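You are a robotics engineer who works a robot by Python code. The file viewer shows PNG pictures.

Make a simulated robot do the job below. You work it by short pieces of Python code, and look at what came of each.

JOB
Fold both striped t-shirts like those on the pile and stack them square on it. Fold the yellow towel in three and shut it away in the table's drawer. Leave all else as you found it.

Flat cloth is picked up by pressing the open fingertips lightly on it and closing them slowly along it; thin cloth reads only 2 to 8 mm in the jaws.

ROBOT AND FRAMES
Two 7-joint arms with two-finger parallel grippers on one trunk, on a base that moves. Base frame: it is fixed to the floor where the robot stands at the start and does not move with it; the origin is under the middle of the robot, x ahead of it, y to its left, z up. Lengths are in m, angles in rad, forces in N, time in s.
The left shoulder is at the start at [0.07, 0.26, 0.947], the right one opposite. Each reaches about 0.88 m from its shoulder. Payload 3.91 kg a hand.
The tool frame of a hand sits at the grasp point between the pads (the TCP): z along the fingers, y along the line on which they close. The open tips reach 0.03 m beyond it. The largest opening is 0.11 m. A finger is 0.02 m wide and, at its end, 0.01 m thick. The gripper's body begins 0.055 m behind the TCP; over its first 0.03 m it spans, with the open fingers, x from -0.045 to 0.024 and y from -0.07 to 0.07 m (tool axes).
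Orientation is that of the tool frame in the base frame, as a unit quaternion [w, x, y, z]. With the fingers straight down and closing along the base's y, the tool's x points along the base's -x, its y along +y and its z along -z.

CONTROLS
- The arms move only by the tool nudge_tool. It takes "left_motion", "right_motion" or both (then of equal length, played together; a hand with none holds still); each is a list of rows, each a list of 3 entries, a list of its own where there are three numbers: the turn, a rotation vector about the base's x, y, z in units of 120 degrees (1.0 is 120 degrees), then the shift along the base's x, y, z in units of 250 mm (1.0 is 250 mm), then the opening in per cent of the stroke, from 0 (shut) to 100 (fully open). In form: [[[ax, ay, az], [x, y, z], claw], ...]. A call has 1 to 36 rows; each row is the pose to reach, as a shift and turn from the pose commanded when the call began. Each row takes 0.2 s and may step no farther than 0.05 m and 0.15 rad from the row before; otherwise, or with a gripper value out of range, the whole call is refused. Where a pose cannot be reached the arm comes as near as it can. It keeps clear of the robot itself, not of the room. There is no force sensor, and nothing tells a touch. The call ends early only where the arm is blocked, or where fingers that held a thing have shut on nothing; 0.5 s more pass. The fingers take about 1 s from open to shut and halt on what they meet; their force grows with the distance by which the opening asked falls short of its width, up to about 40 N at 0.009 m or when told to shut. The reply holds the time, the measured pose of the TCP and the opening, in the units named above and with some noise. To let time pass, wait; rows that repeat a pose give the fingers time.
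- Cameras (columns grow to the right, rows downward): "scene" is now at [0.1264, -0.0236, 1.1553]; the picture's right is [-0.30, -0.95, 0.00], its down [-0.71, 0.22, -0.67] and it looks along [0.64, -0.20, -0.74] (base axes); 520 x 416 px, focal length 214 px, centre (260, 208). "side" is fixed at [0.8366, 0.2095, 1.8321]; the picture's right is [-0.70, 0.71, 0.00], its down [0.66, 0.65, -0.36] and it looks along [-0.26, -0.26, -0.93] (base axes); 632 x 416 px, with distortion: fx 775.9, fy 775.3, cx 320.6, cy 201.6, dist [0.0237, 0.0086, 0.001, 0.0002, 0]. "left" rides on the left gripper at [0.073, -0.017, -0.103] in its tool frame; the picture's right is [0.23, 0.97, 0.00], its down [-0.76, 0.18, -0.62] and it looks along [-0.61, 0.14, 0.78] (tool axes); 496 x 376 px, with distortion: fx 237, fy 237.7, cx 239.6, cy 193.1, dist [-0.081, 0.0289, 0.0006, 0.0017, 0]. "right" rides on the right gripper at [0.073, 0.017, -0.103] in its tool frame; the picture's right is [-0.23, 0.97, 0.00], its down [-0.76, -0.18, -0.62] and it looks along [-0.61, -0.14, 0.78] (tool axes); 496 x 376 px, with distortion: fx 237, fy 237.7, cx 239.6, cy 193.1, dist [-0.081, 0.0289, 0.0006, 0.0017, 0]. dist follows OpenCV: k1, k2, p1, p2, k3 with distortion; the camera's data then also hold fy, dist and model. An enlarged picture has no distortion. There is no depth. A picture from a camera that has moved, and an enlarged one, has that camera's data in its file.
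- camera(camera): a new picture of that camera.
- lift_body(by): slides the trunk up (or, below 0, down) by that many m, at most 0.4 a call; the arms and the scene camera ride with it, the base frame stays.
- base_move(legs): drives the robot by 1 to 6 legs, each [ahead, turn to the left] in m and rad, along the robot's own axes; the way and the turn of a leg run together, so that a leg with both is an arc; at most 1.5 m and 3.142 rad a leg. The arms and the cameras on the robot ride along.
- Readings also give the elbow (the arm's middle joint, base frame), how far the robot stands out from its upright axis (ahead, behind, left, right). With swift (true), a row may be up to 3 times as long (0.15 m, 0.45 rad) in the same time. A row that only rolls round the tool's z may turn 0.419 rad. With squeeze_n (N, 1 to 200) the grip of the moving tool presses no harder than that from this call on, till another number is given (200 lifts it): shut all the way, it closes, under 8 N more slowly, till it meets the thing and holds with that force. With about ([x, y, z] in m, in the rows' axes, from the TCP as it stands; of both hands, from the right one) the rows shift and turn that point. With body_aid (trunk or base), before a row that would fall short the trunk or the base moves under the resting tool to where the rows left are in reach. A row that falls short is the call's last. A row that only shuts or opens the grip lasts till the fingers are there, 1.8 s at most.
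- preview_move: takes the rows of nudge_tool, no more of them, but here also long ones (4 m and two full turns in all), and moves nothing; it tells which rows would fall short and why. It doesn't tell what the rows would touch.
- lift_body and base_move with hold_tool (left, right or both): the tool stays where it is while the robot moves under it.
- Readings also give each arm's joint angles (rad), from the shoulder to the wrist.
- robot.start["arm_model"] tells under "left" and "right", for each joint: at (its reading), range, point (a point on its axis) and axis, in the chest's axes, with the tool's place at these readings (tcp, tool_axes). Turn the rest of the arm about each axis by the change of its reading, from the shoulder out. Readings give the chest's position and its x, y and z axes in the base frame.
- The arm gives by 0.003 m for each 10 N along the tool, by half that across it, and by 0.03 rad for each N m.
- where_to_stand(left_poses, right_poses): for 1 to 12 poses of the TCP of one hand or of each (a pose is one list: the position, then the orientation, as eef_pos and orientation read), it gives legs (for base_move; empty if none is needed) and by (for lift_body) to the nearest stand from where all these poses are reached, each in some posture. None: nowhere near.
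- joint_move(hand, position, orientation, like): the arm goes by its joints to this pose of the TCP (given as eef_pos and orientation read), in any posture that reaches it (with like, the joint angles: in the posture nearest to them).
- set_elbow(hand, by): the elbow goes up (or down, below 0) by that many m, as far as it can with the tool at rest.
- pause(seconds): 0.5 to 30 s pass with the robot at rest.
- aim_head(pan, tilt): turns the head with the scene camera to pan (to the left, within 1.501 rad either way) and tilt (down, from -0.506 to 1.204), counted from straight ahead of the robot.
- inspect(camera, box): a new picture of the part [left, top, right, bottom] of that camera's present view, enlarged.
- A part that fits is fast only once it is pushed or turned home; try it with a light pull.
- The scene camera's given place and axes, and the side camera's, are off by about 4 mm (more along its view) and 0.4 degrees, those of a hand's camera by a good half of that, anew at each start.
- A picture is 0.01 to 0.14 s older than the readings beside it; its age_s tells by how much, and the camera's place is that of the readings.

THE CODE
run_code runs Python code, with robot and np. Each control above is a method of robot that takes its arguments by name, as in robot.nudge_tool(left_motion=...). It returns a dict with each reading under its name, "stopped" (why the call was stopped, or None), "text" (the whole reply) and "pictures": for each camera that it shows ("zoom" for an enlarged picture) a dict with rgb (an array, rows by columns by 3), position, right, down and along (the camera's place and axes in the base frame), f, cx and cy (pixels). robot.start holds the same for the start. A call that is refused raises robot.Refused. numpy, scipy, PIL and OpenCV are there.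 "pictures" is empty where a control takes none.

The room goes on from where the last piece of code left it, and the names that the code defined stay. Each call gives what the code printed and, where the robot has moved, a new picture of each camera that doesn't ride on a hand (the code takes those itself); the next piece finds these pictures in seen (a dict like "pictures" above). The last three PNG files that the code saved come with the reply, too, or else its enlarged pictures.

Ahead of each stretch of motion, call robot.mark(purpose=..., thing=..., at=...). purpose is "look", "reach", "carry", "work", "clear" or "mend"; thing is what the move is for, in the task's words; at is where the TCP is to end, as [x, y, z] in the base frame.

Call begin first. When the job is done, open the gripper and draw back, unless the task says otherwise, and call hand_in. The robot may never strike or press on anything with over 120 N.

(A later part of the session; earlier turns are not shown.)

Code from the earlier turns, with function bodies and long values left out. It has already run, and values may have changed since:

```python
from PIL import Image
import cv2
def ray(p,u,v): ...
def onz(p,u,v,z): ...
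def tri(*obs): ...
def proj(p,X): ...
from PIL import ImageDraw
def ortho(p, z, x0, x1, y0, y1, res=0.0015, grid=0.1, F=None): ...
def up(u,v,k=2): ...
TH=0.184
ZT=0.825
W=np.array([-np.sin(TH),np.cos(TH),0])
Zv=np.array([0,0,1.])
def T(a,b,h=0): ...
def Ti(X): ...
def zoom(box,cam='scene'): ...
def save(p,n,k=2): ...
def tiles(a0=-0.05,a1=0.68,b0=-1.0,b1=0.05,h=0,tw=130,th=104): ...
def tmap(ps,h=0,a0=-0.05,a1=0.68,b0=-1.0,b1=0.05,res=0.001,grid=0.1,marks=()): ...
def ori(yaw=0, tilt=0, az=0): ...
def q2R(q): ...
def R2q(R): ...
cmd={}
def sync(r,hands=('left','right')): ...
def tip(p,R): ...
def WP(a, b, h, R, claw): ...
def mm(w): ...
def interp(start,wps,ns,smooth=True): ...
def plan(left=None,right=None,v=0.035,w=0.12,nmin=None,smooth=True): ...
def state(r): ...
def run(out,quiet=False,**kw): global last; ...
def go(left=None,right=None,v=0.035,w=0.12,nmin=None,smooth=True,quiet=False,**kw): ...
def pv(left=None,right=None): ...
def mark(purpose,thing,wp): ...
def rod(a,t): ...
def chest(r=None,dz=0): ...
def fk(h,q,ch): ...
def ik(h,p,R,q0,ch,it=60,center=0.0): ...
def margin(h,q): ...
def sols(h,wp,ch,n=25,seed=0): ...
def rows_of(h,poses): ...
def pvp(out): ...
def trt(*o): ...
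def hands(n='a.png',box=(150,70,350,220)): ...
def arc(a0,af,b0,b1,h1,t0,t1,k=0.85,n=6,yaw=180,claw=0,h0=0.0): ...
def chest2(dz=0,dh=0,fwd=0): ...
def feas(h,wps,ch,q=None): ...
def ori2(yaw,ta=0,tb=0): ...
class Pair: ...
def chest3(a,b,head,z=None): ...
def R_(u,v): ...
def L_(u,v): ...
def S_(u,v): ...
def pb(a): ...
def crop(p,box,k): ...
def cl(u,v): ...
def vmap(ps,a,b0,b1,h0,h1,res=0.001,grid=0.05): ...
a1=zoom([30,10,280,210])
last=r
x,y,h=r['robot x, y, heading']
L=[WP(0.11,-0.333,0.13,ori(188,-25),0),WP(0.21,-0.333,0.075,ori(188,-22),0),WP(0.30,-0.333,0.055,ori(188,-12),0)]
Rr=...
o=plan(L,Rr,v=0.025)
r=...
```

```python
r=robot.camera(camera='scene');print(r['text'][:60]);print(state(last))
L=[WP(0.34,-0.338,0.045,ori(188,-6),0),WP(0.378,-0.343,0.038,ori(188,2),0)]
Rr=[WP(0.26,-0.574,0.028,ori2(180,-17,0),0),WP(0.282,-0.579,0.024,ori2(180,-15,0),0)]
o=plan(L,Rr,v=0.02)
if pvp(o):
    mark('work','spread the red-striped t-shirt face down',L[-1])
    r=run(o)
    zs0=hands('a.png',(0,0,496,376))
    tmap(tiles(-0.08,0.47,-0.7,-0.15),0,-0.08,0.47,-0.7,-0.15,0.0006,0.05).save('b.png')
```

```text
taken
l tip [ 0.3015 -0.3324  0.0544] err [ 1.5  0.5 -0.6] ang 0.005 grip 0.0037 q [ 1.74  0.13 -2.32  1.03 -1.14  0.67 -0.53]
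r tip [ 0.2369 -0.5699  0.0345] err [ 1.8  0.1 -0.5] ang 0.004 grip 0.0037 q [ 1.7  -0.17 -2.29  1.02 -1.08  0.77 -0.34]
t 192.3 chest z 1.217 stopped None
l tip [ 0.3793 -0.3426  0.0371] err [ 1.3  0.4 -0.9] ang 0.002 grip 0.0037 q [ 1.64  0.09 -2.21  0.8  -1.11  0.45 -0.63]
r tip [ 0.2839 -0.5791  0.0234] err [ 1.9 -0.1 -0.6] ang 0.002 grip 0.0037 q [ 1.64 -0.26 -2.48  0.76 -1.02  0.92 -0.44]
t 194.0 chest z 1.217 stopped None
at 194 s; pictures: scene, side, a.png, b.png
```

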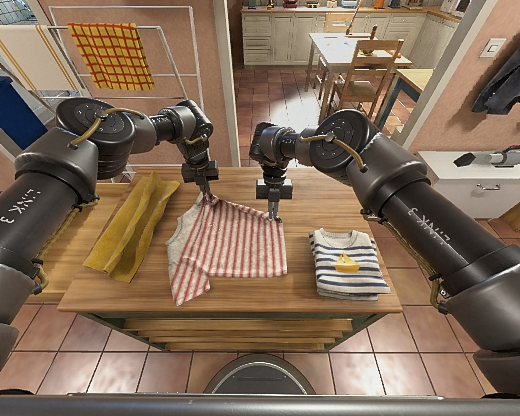

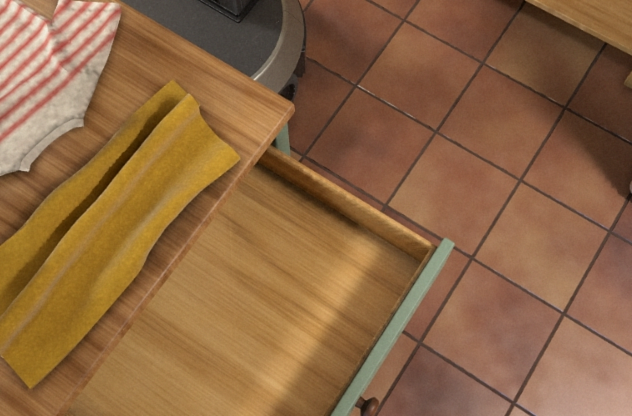

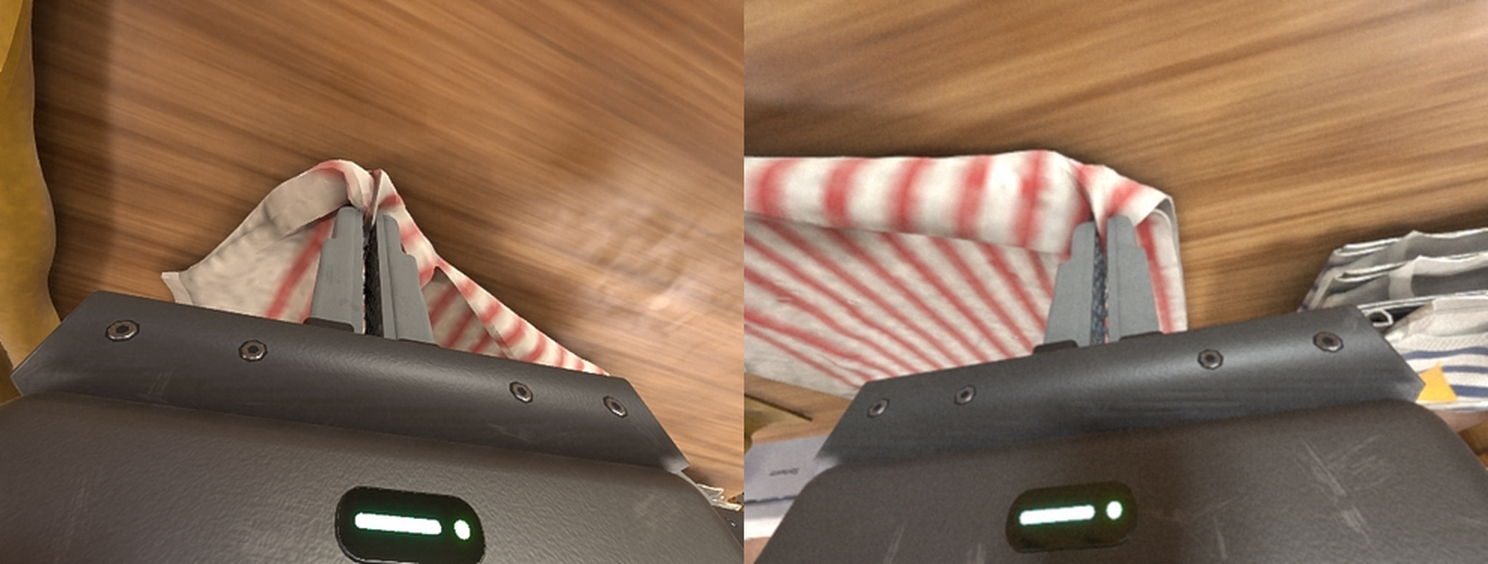

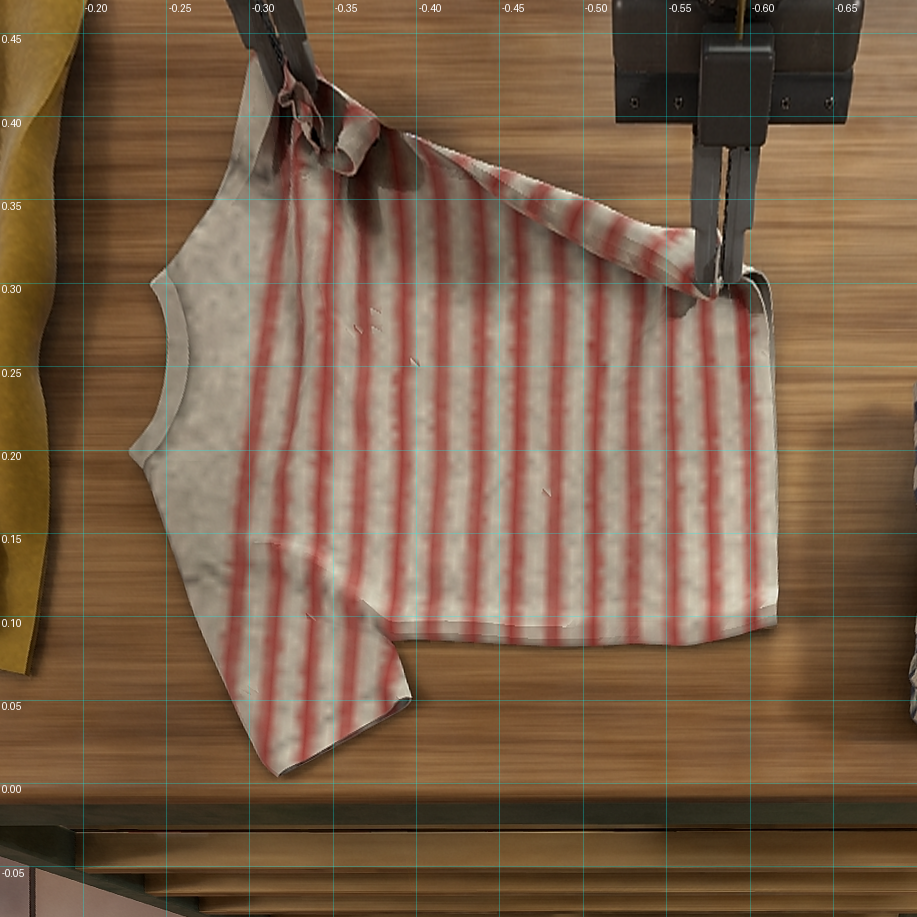

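```python
L=[WP(0.335,-0.345,0.07,ori(192,6),0),WP(0.27,-0.346,0.058,ori(197,10),0),WP(0.215,-0.347,0.014,ori(200,14,20),0)]
Rr=[WP(0.288,-0.582,0.024,ori2(180,-8,0),0),WP(0.286,-0.584,0.018,ori2(180,2,0),0),WP(0.282,-0.586,0.011,ori2(180,12,0),0)]
o=plan(L,Rr,v=0.022)
if pvp(o):
    mark('work','fold the far side of the red-striped t-shirt',L[-1])
    r=run(o)
    zs0=hands('a.png',(0,0,496,376))
    Image.fromarray(np.hstack([np.array(tmap(p,0.004,0.1,0.4,b0,b0+0.3,0.0005,0.05)) for p,b0 in ((zs0[0],-0.5),(zs0[1],-0.7))])).save('b.png')
    save(zoom([0,30,160,230],'side'),'c.png',1.5)
```

```text
l tip [ 0.2167 -0.3466  0.013 ] err [ 1.9  0.3 -1. ] ang 0.007 grip 0.0037 q [ 1.63  0.38 -2.01  1.88 -1.22 -0.31  0.26]
r tip [ 0.2829 -0.5856  0.0101] err [ 1.1  0.2 -0.8] ang 0.009 grip 0.0037 q [ 1.68  0.01 -2.15  1.43 -0.98 -0.01 -0.12]
t 197.5 chest z 1.217 stopped None
at 198 s; pictures: scene, side, a.png, b.png, c.png
```

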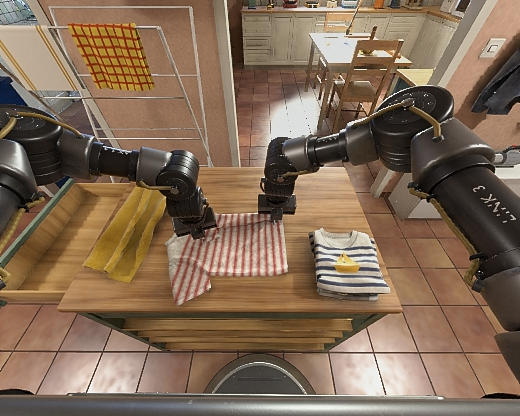

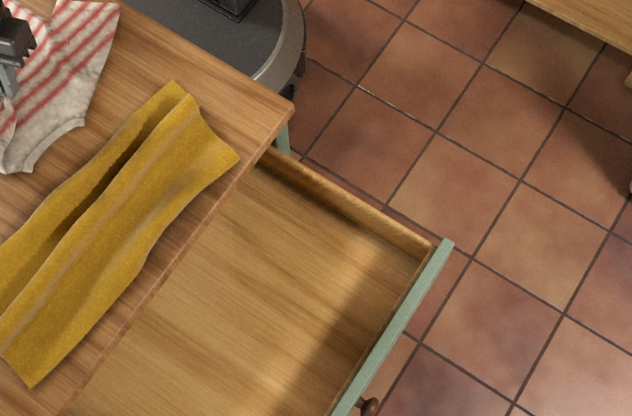

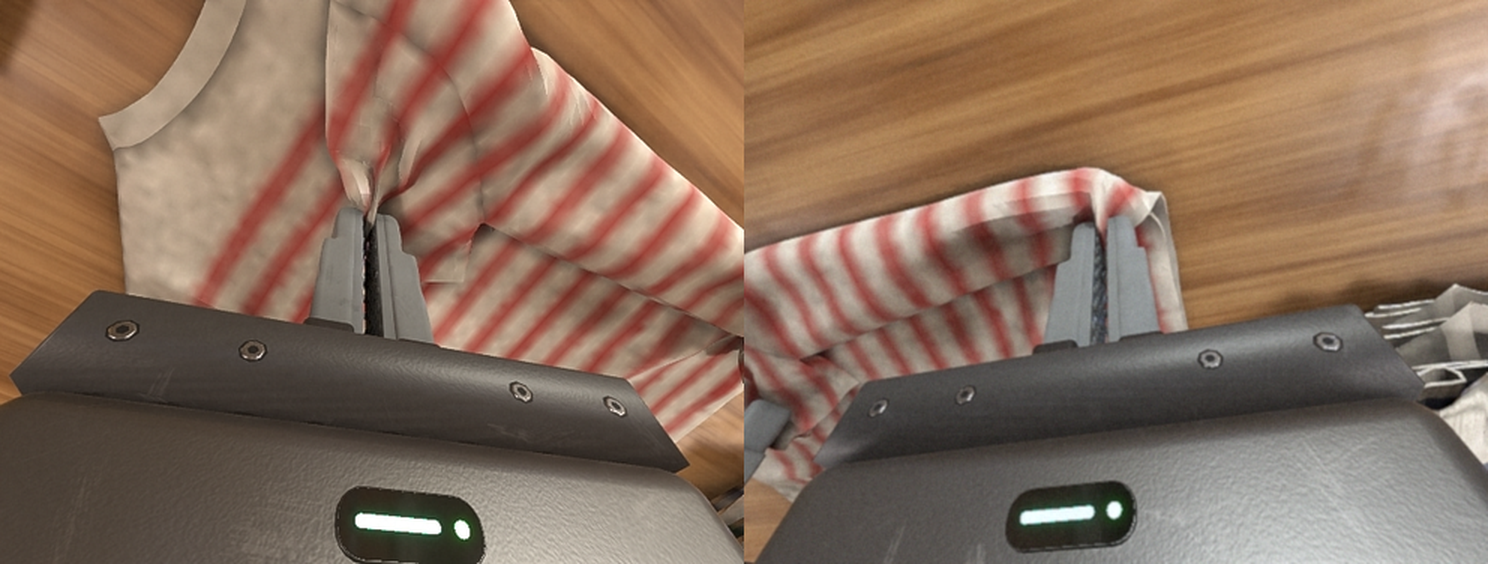

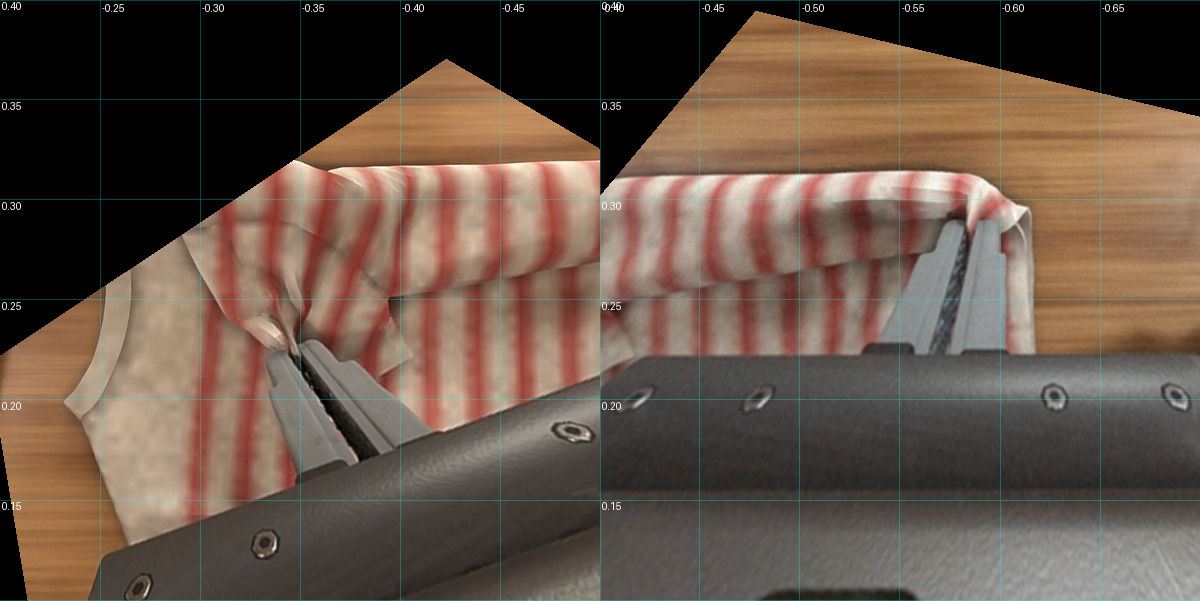

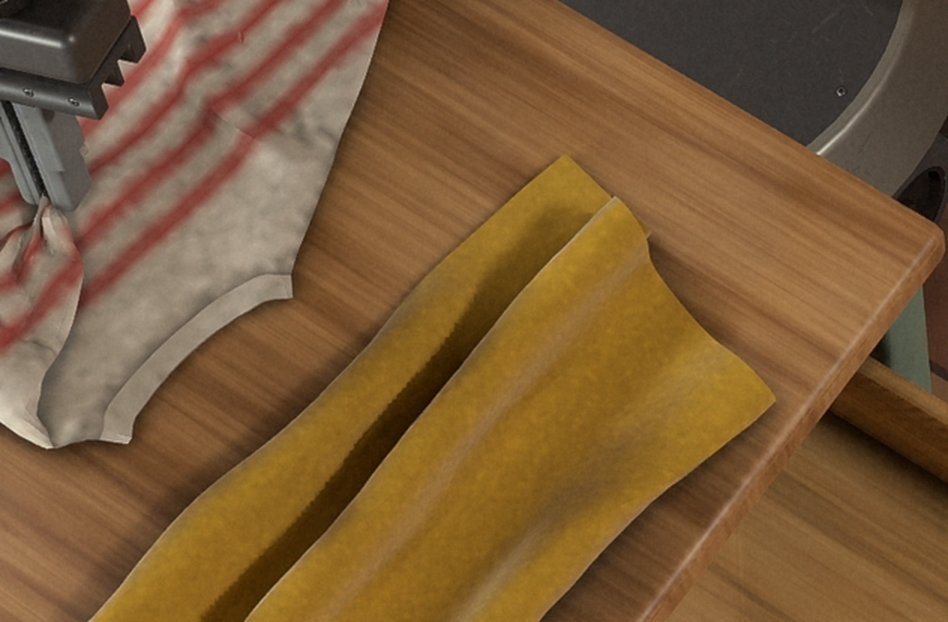

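```python
OL=ori(270,0)
L=[WP(0.212,-0.347,0.009,ori(200,14,20),mm(30)),WP(0.20,-0.345,0.05,ori(208,10,20),mm(36)),WP(0.09,-0.33,0.07,ori(250,0),mm(36)),WP(0.041,-0.325,0.035,OL,mm(36))]
Rr=[WP(0.282,-0.586,0.007,ori2(180,12,0),mm(30)),WP(0.275,-0.59,0.05,ori2(180,12,0),mm(36)),WP(0.22,-0.64,0.11,ori2(180,12,4),mm(40)),WP(0.18,-0.69,0.15,ori2(180,12,6),mm(40))]
o=plan(L,Rr,v=0.03,nmin=[4,2,3,3])
if pvp(o):
    mark('reach','near sleeve of the red-striped t-shirt',WP(0.041,-0.325,-0.0045,OL,0))
    r=run(o)
    zs0=hands('a.png',(60,0,440,280))
    tmap(tiles(-0.05,0.42,-0.7,-0.15),0,-0.05,0.42,-0.7,-0.15,0.0006,0.05).save('b.png')
    tmap(zs0[0],-0.002,-0.03,0.17,-0.42,-0.22,0.0004,0.02).save('c.png')
```

```text
l tip [ 0.0423 -0.3245  0.0334] err [ 1.3  0.6 -1.6] ang 0.004 grip 0.0357 q [ 1.66  0.51 -2.03  2.42 -1.23 -0.26  1.84]
r tip [ 0.1811 -0.6902  0.1491] err [ 1.1 -0.2 -0.9] ang 0.003 grip 0.0388 q [ 1.99  0.45 -2.    2.16 -1.08 -0.04  0.11]
t 201.3 chest z 1.219 stopped None
at 201 s; pictures: scene, side, a.png, b.png, c.png
```

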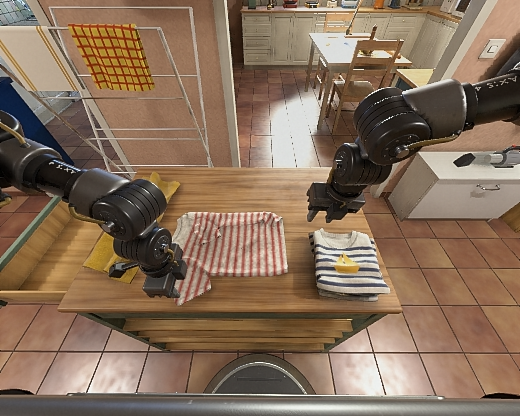

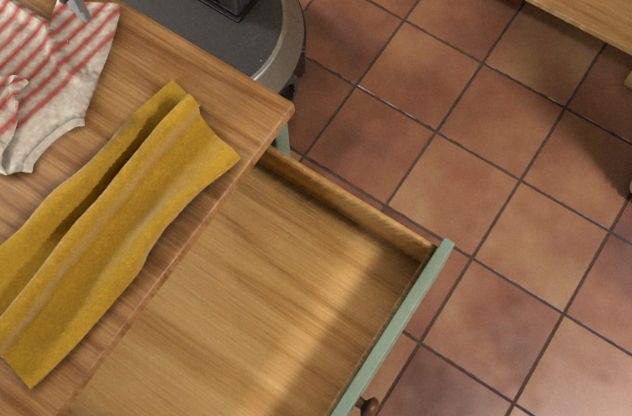

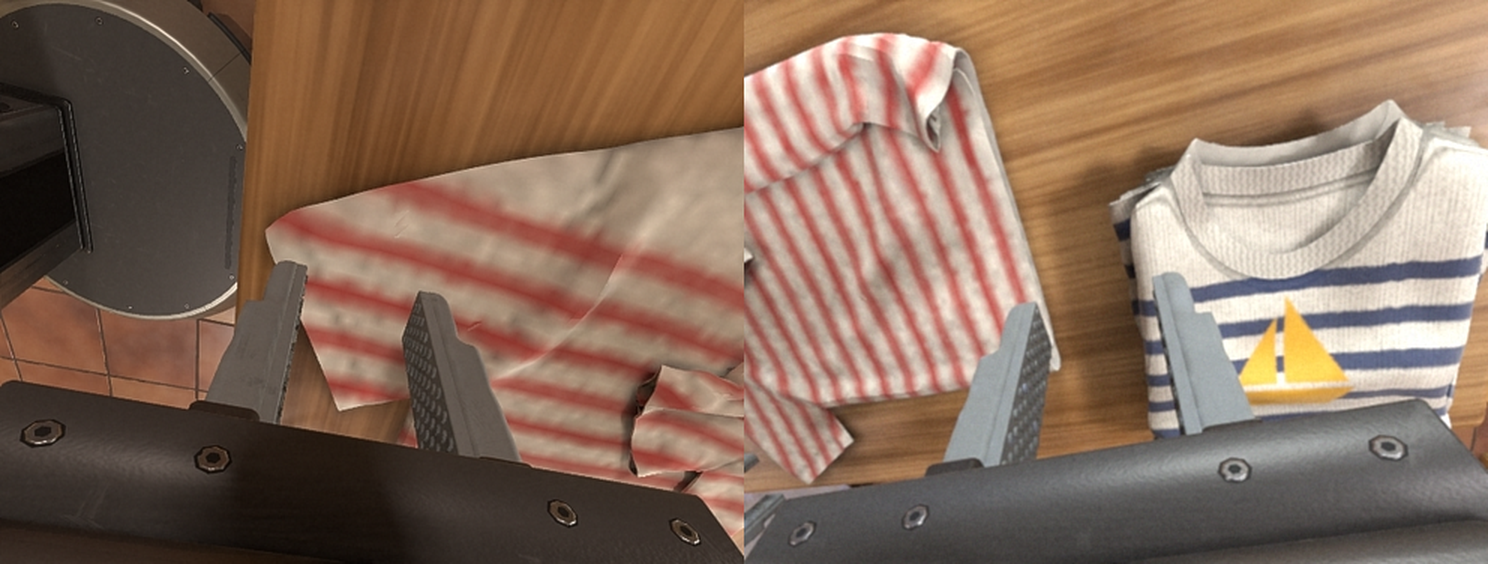

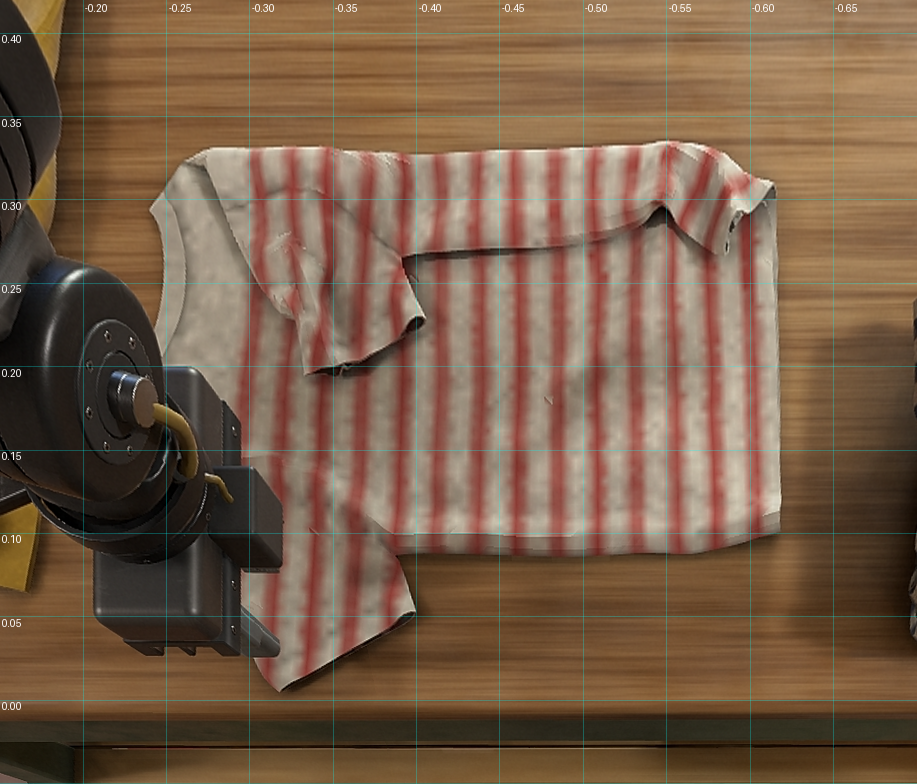

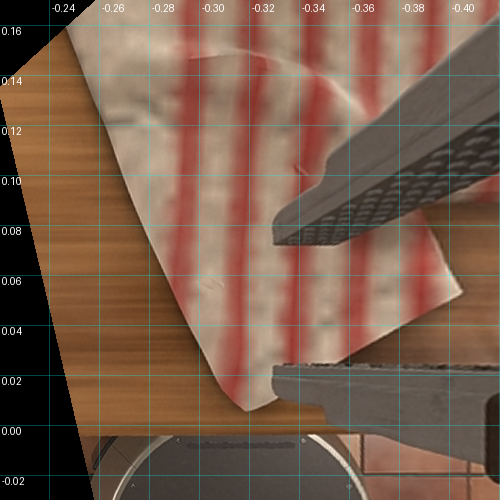

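```python
sync(last,['left']);cmd['left'][2]=mm(36)
r=go([WP(0.039,-0.325,-0.0047,OL,mm(36))],None,v=0.012)
r=go([WP(0.053,-0.325,-0.0045,OL,0)]*2,None,nmin=[9,2],smooth=False)
zs0=hands('a.png')
```

```text
l tip [ 0.0395 -0.3255 -0.0026] err [ 0.7 -0.6  2.1] ang 0.007 grip 0.0357 q [ 1.56  0.5  -2.05  2.35 -1.22 -0.34  1.79]
r tip [ 0.181 -0.69   0.149] err [ 1.1  0.  -1. ] ang 0.004 grip 0.0388 q [ 1.98  0.45 -2.    2.16 -1.08 -0.04  0.1 ]
t 202.8 chest z 1.219 stopped None
l tip [ 0.0519 -0.3255 -0.0024] err [-0.8 -0.5  2.1] ang 0.010 grip 0.0034 q [ 1.57  0.52 -2.04  2.31 -1.21 -0.3   1.73]
r tip [ 0.1805 -0.6902  0.1491] err [ 0.6 -0.2 -0.9] ang 0.004 grip 0.0388 q [ 1.98  0.45 -2.    2.16 -1.08 -0.04  0.1 ]
t 205.1 chest z 1.219 stopped None
at 205 s; pictures: scene, side, a.png
```

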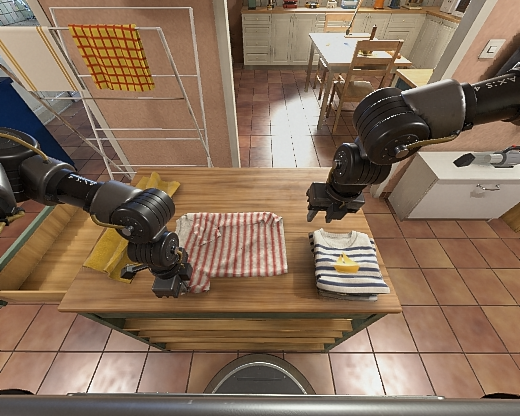

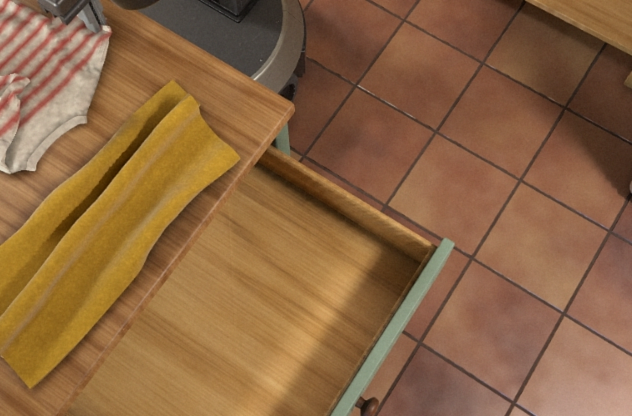

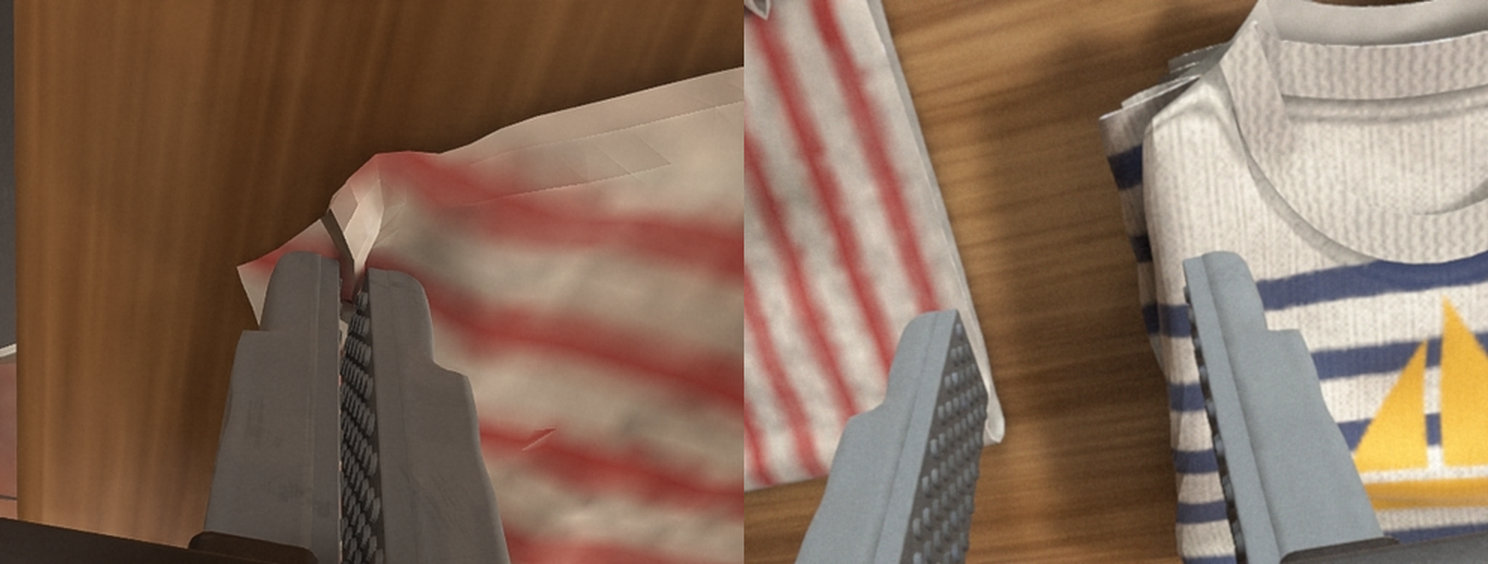

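```python
L=[WP(0.07,-0.326,0.045,ori(270,-5),0),WP(0.105,-0.327,0.078,ori(270,-12),0),WP(0.16,-0.329,0.09,ori(270,-20),0),WP(0.215,-0.331,0.065,ori(270,-26),0),WP(0.24,-0.332,0.026,ori(270,-28),0)]
o=plan(L,None,v=0.022)
if pvp(o):
    mark('work','fold the near side of the red-striped t-shirt',L[-1])
    r=run(o)
    zs0=hands('a.png',(0,0,496,376))
    tmap(tiles(0.0,0.42,-0.7,-0.15),0.004,0.0,0.42,-0.7,-0.15,0.0006,0.05).save('b.png')
```

```text
l tip [ 0.2401 -0.3326  0.0263] err [ 0.3 -0.6  0.2] ang 0.005 grip 0.0031 q [ 1.63  0.03 -2.44  0.87 -1.3   0.95  0.72]
r tip [ 0.1814 -0.6903  0.1487] err [ 1.4 -0.2 -1.3] ang 0.004 grip 0.0388 q [ 1.99  0.45 -2.    2.16 -1.09 -0.04  0.1 ]
t 208.5 chest z 1.218 stopped None
at 209 s; pictures: scene, side, a.png, b.png
```

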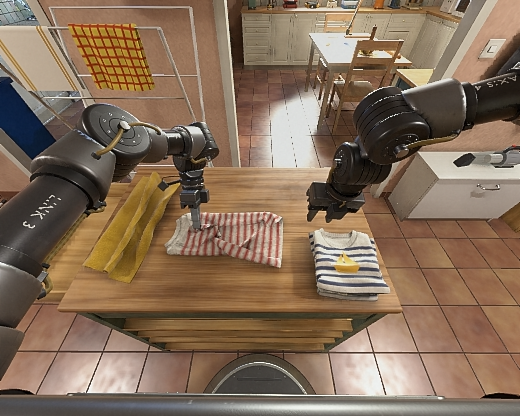

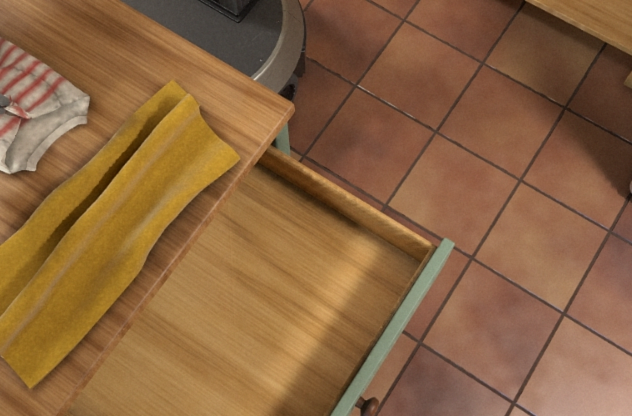

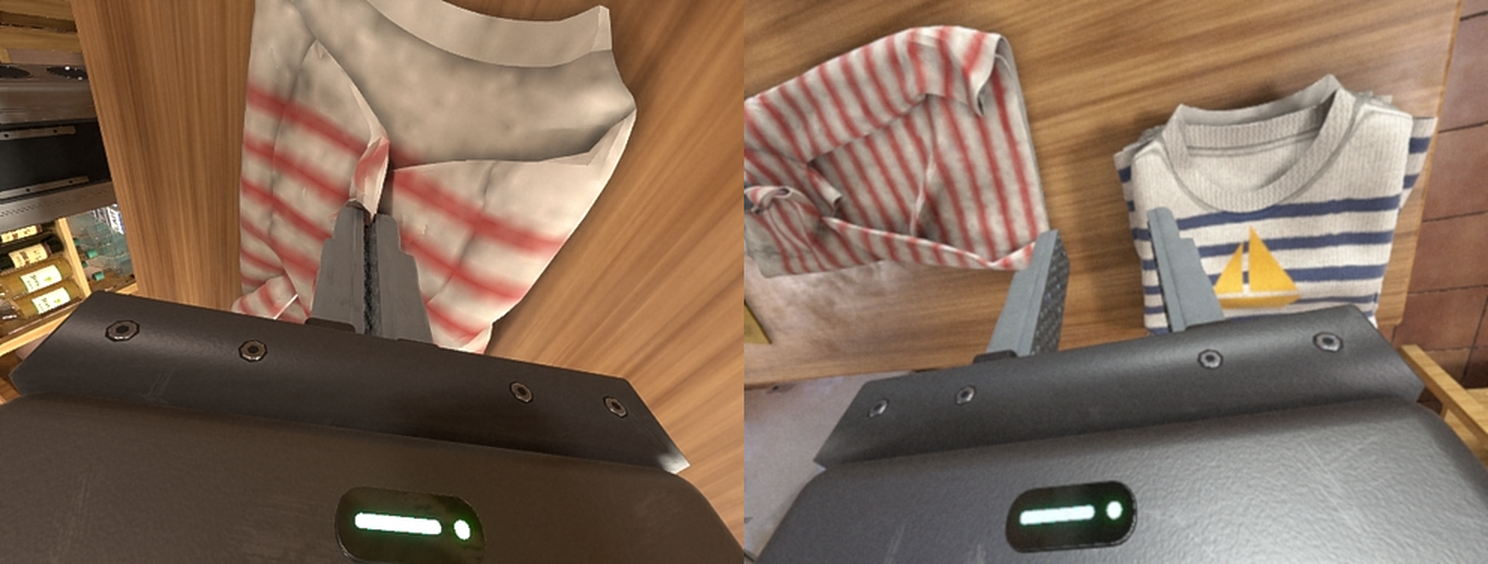

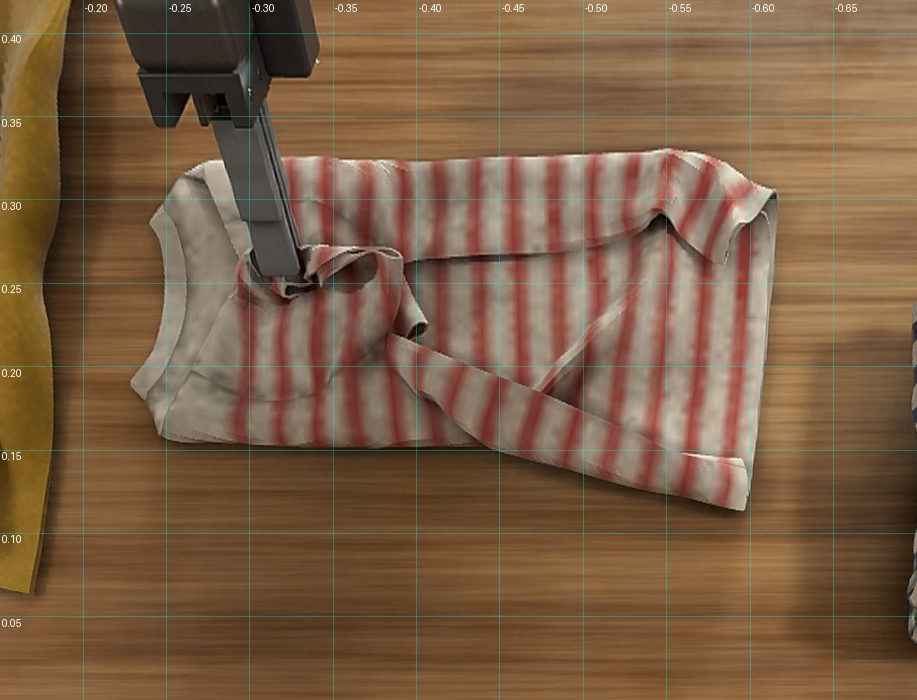

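```python
a1=zoom([225,225,295,281]);save(a1,'a.png')
zr=zoom([40,110,230,230],'right');save(zr,'b.png')
```

```text
at 209 s; pictures: a.png, b.png
```

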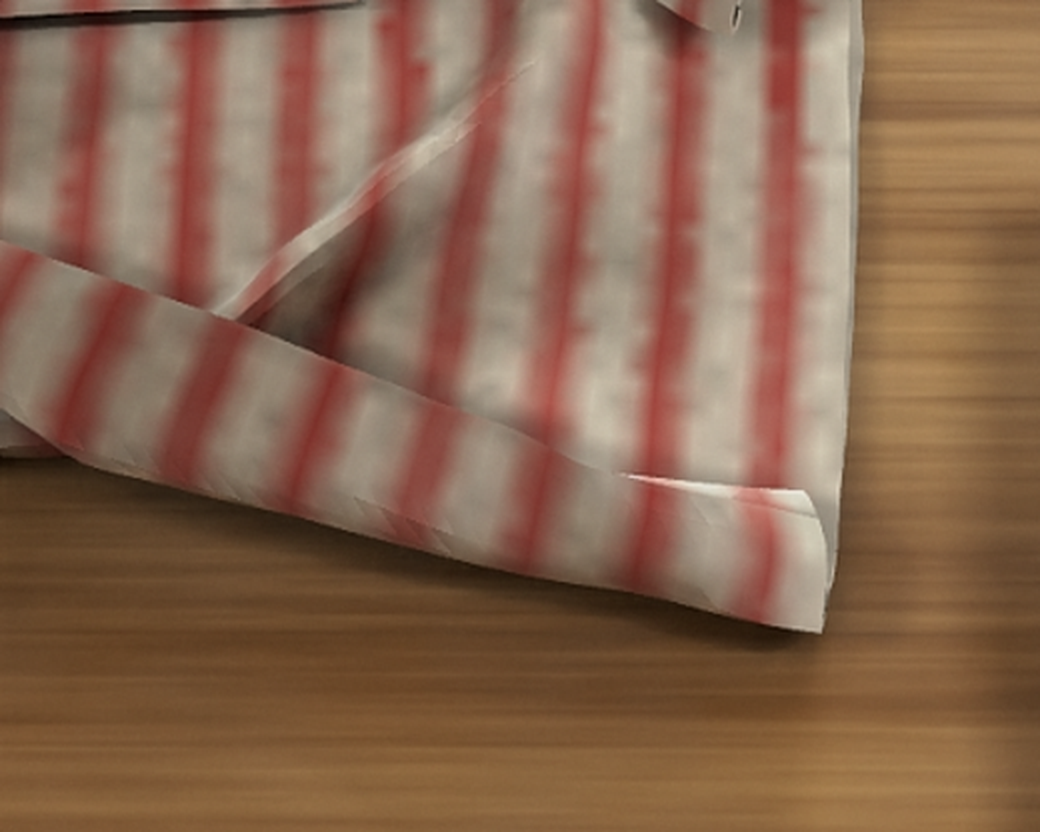

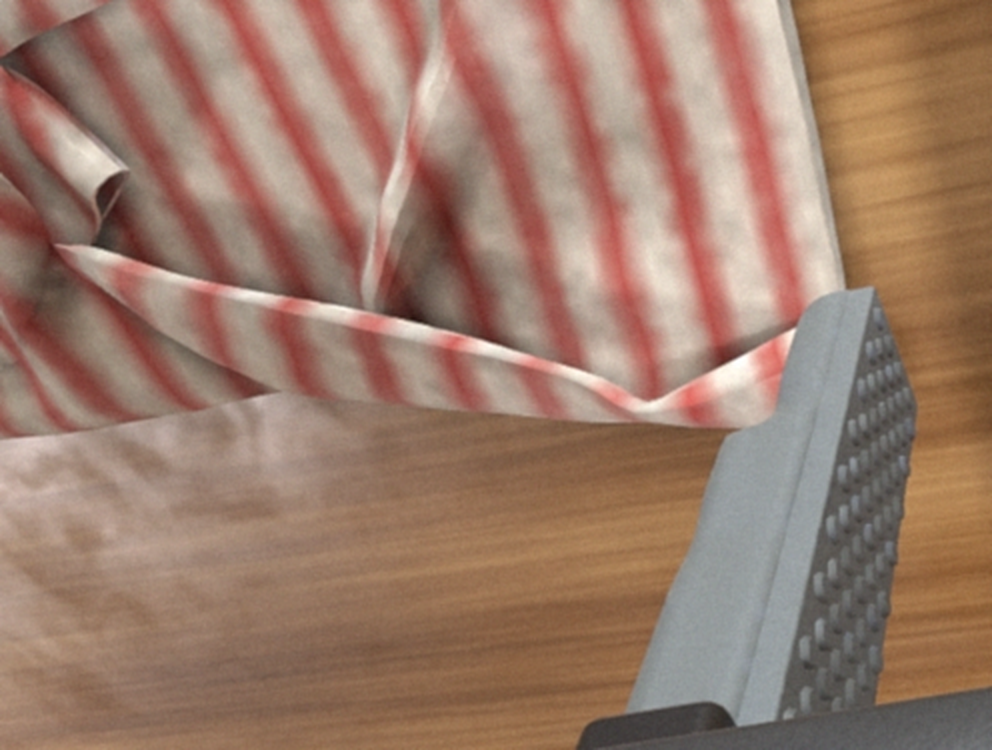

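```python
def Z_(u,v): return (zr,*up(u,v))
print(trt(S_(765,492),Z_(780,338)))
print(trt(S_(655,478),Z_(697,388)))
print(trt(S_(548,445),Z_(612,397)))
print(trt(S_(440,403),Z_(530,368)))
print(trt(S_(345,365),Z_(450,342)))
print(trt(S_(230,322),Z_(372,322)))
print(Ti(onz(a1,*up(820,632),ZT+0.002)))
```

```text
(array([ 0.1419, -0.5874,  0.0076]), array([1.3, 1.3]))
(array([ 0.1367, -0.5652,  0.0211]), array([2.6, 2.6]))
(array([ 0.1402, -0.5439,  0.0273]), array([2.9, 2.9]))
(array([ 0.151 , -0.5219,  0.0244]), array([3.1, 3.1]))
(array([ 0.1609, -0.5016,  0.0229]), array([2.5, 2.5]))
(array([ 0.1705, -0.4782,  0.0211]), array([4.1, 4.1]))
[ 0.1147 -0.5964  0.002 ]
at 209 s; pictures: none, as the robot has not moved
```

```python
OR=ori(86,0)
Rr=[WP(0.15,-0.62,0.11,ori2(130,4,2),mm(50)),WP(0.133,-0.568,0.05,OR,mm(52)),WP(0.133,-0.568,0.003,OR,mm(52))]
o=plan(None,Rr,v=[0.03,0.03,0.014])
if pvp(o):
    mark('reach','hem corner of the red-striped t-shirt',Rr[-1])
    r=run(o)
    save(zoom([110,30,390,250],'right'),'a.png',1.5)
    r=go(None,[WP(0.135,-0.568,0.003,OR,0)]*2,nmin=[7,2],smooth=False)
    save(zoom([110,30,390,250],'right'),'b.png',1.5)
```

```text
l tip [ 0.2402 -0.3324  0.0264] err [ 0.3 -0.5  0.3] ang 0.003 grip 0.0031 q [ 1.63  0.03 -2.44  0.87 -1.3   0.95  0.72]
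r tip [ 0.1339 -0.568   0.0014] err [ 0.8 -0.1 -1.6] ang 0.003 grip 0.0507 q [ 1.62  0.03 -2.    1.79 -1.14 -0.05  1.81]
t 213.0 chest z 1.218 stopped None
l tip [ 0.2402 -0.3324  0.0266] err [ 0.3 -0.5  0.5] ang 0.003 grip 0.0031 q [ 1.63  0.03 -2.44  0.87 -1.3   0.95  0.72]
r tip [ 0.136  -0.568   0.0023] err [ 1.   0.  -0.7] ang 0.002 grip 0.0024 q [ 1.62  0.03 -2.    1.78 -1.14 -0.04  1.8 ]
t 221.4 chest z 1.218 stopped None
at 221 s; pictures: scene, side, a.png, b.png
```

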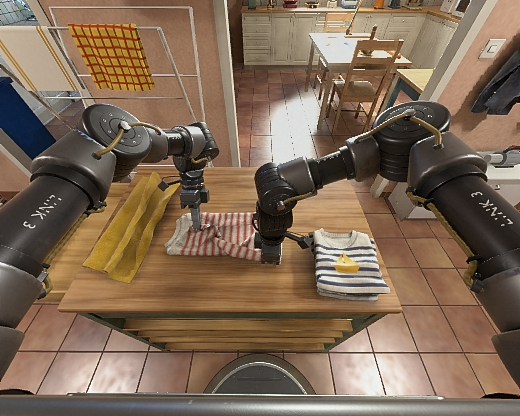

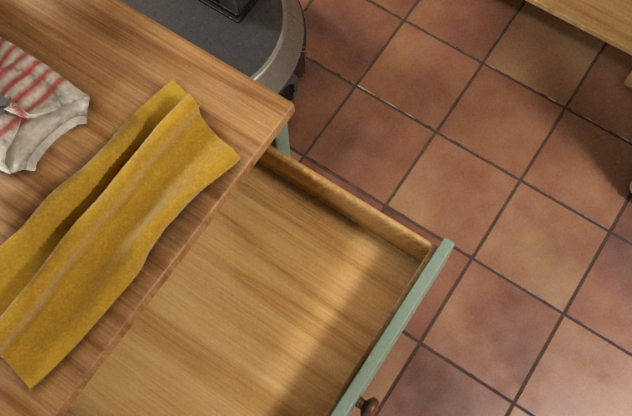

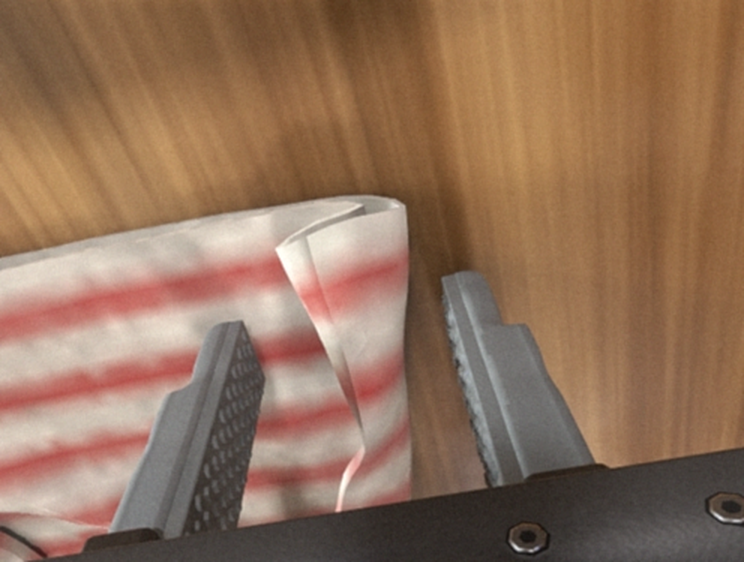

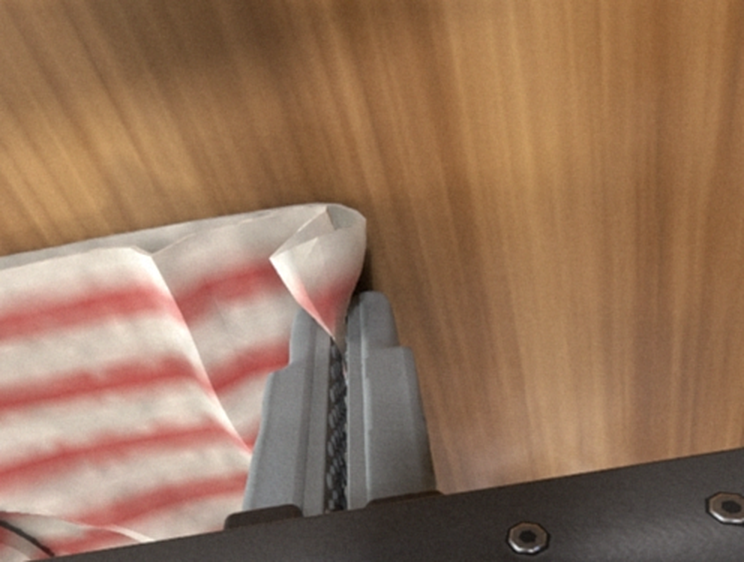

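```python
Rr=[WP(0.124,-0.576,0.012,ori(88,0),0),WP(0.108,-0.586,0.014,ori(90,0),0),WP(0.125,-0.586,0.034,ori(90,-12),0),WP(0.158,-0.586,0.038,ori(90,-24),0),WP(0.186,-0.586,0.018,ori(90,-34),0)]
o=plan(None,Rr,v=0.015)
if pvp(o):
    mark('work','fold the near side of the red-striped t-shirt',Rr[-1])
    r=run(o)
    zs0=hands('a.png',(0,0,496,376))
    tmap(tiles(0.0,0.42,-0.7,-0.15),0.004,0.0,0.42,-0.7,-0.15,0.0006,0.05).save('b.png')
```

```text
l tip [ 0.2402 -0.3327  0.0267] err [ 0.3 -0.8  0.6] ang 0.003 grip 0.0031 q [ 1.63  0.03 -2.44  0.87 -1.3   0.95  0.72]
r tip [ 0.1872 -0.5867  0.017 ] err [ 1.2 -0.7 -1.1] ang 0.004 grip 0.0024 q [ 1.58 -0.24 -2.43  0.82 -1.25  1.09  0.97]
t 224.7 chest z 1.218 stopped None
at 225 s; pictures: scene, side, a.png, b.png
```

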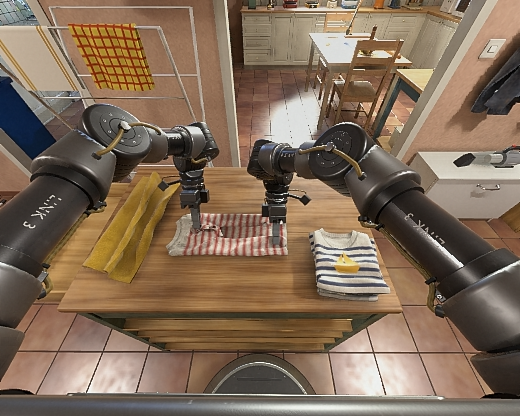

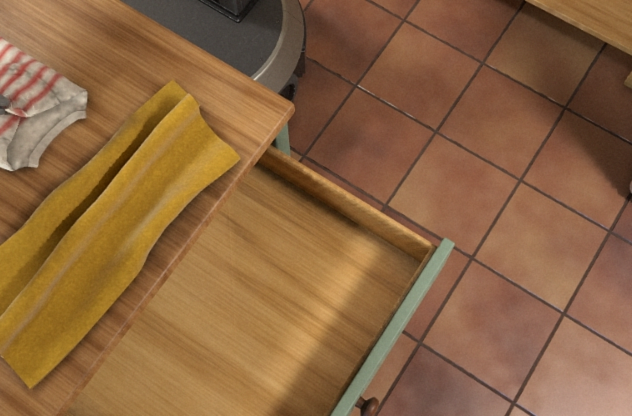

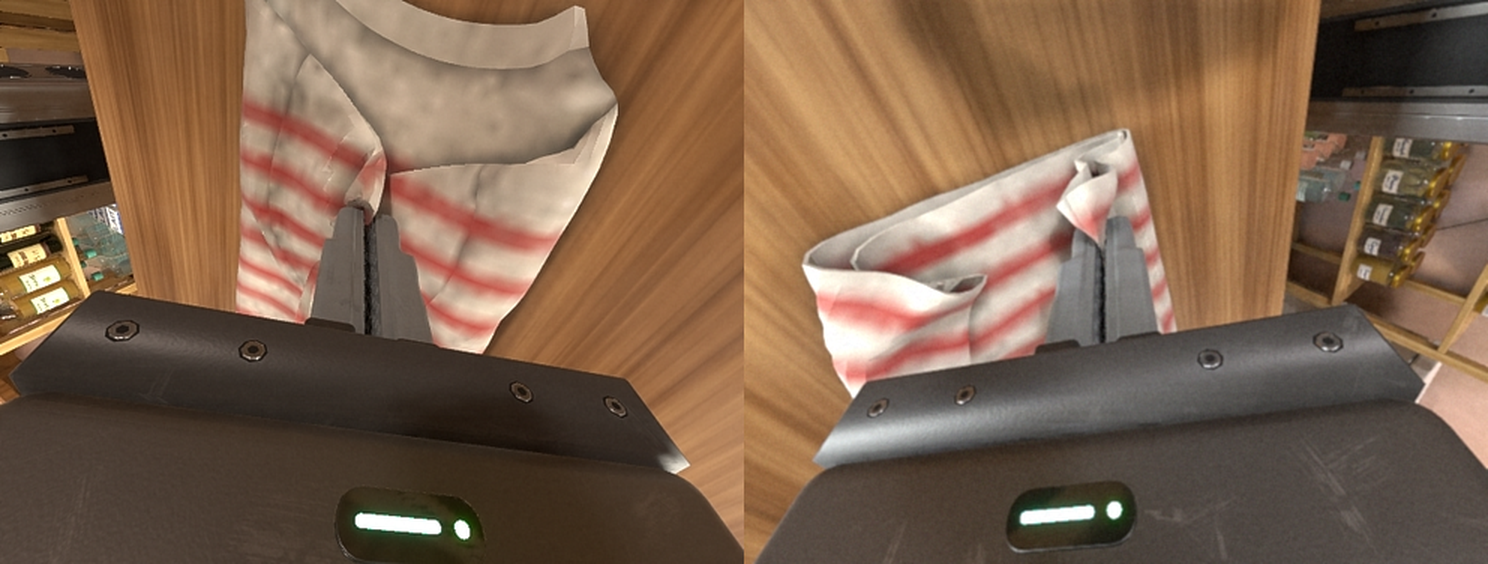

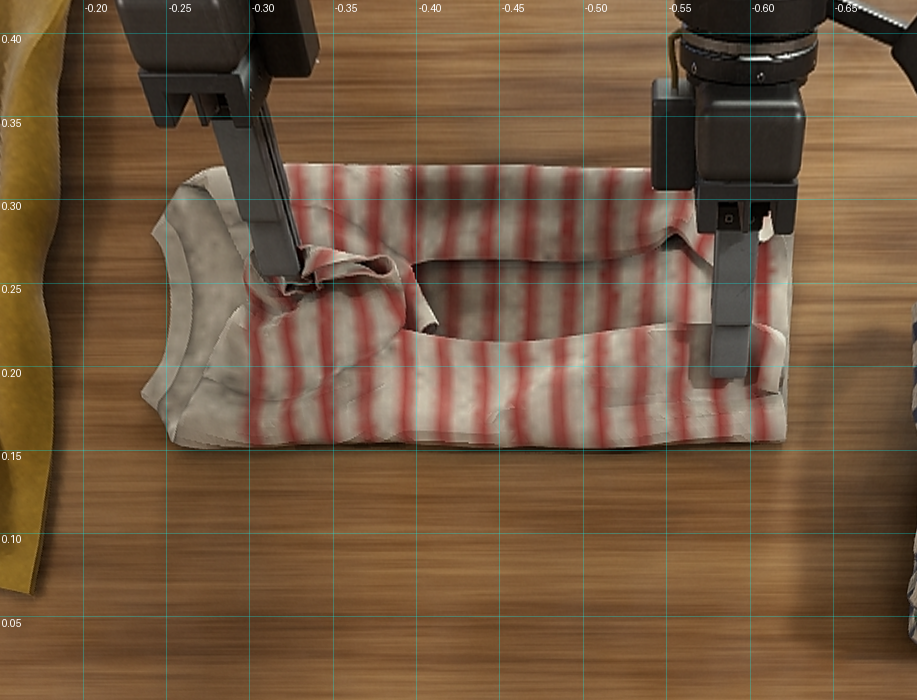

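```python
L=[WP(0.243,-0.332,0.026,ori(270,-27),mm(18)),WP(0.268,-0.333,0.03,ori(270,-15),mm(18)),WP(0.27,-0.335,0.07,ori(255,-5),mm(25)),WP(0.205,-0.345,0.085,ori(195,0),mm(38))]
Rr=[WP(0.189,-0.586,0.018,ori(90,-33),mm(16)),WP(0.213,-0.586,0.02,ori(90,-20),mm(16)),WP(0.215,-0.59,0.06,ori(105,-8),mm(25)),WP(0.185,-0.60,0.075,ori(165,8),mm(40))]
o=plan(L,Rr,v=0.025,nmin=[3,2,2,3])
if pvp(o):
    mark('clear','near side of the red-striped t-shirt',L[-1])
    r=run(o)
    zs0=hands('a.png',(60,0,440,280))
    tmap(tiles(0.0,0.42,-0.7,-0.15),0.004,0.0,0.42,-0.7,-0.15,0.0006,0.05).save('b.png')
    a2=zoom([0,40,130,180],'side');save(a2,'c.png',1.5)
```

```text
l tip [ 0.2055 -0.3447  0.0848] err [ 0.5  0.1 -0.2] ang 0.006 grip 0.0388 q [ 1.91  0.38 -2.18  1.86 -1.03  0.17  0.12]
r tip [ 0.1856 -0.6     0.0736] err [ 0.8  0.  -1.4] ang 0.006 grip 0.0398 q [ 1.9   0.07 -2.15  1.89 -0.98  0.01  0.47]
t 229.2 chest z 1.217 stopped None
at 229 s; pictures: scene, side, a.png, b.png, c.png
```

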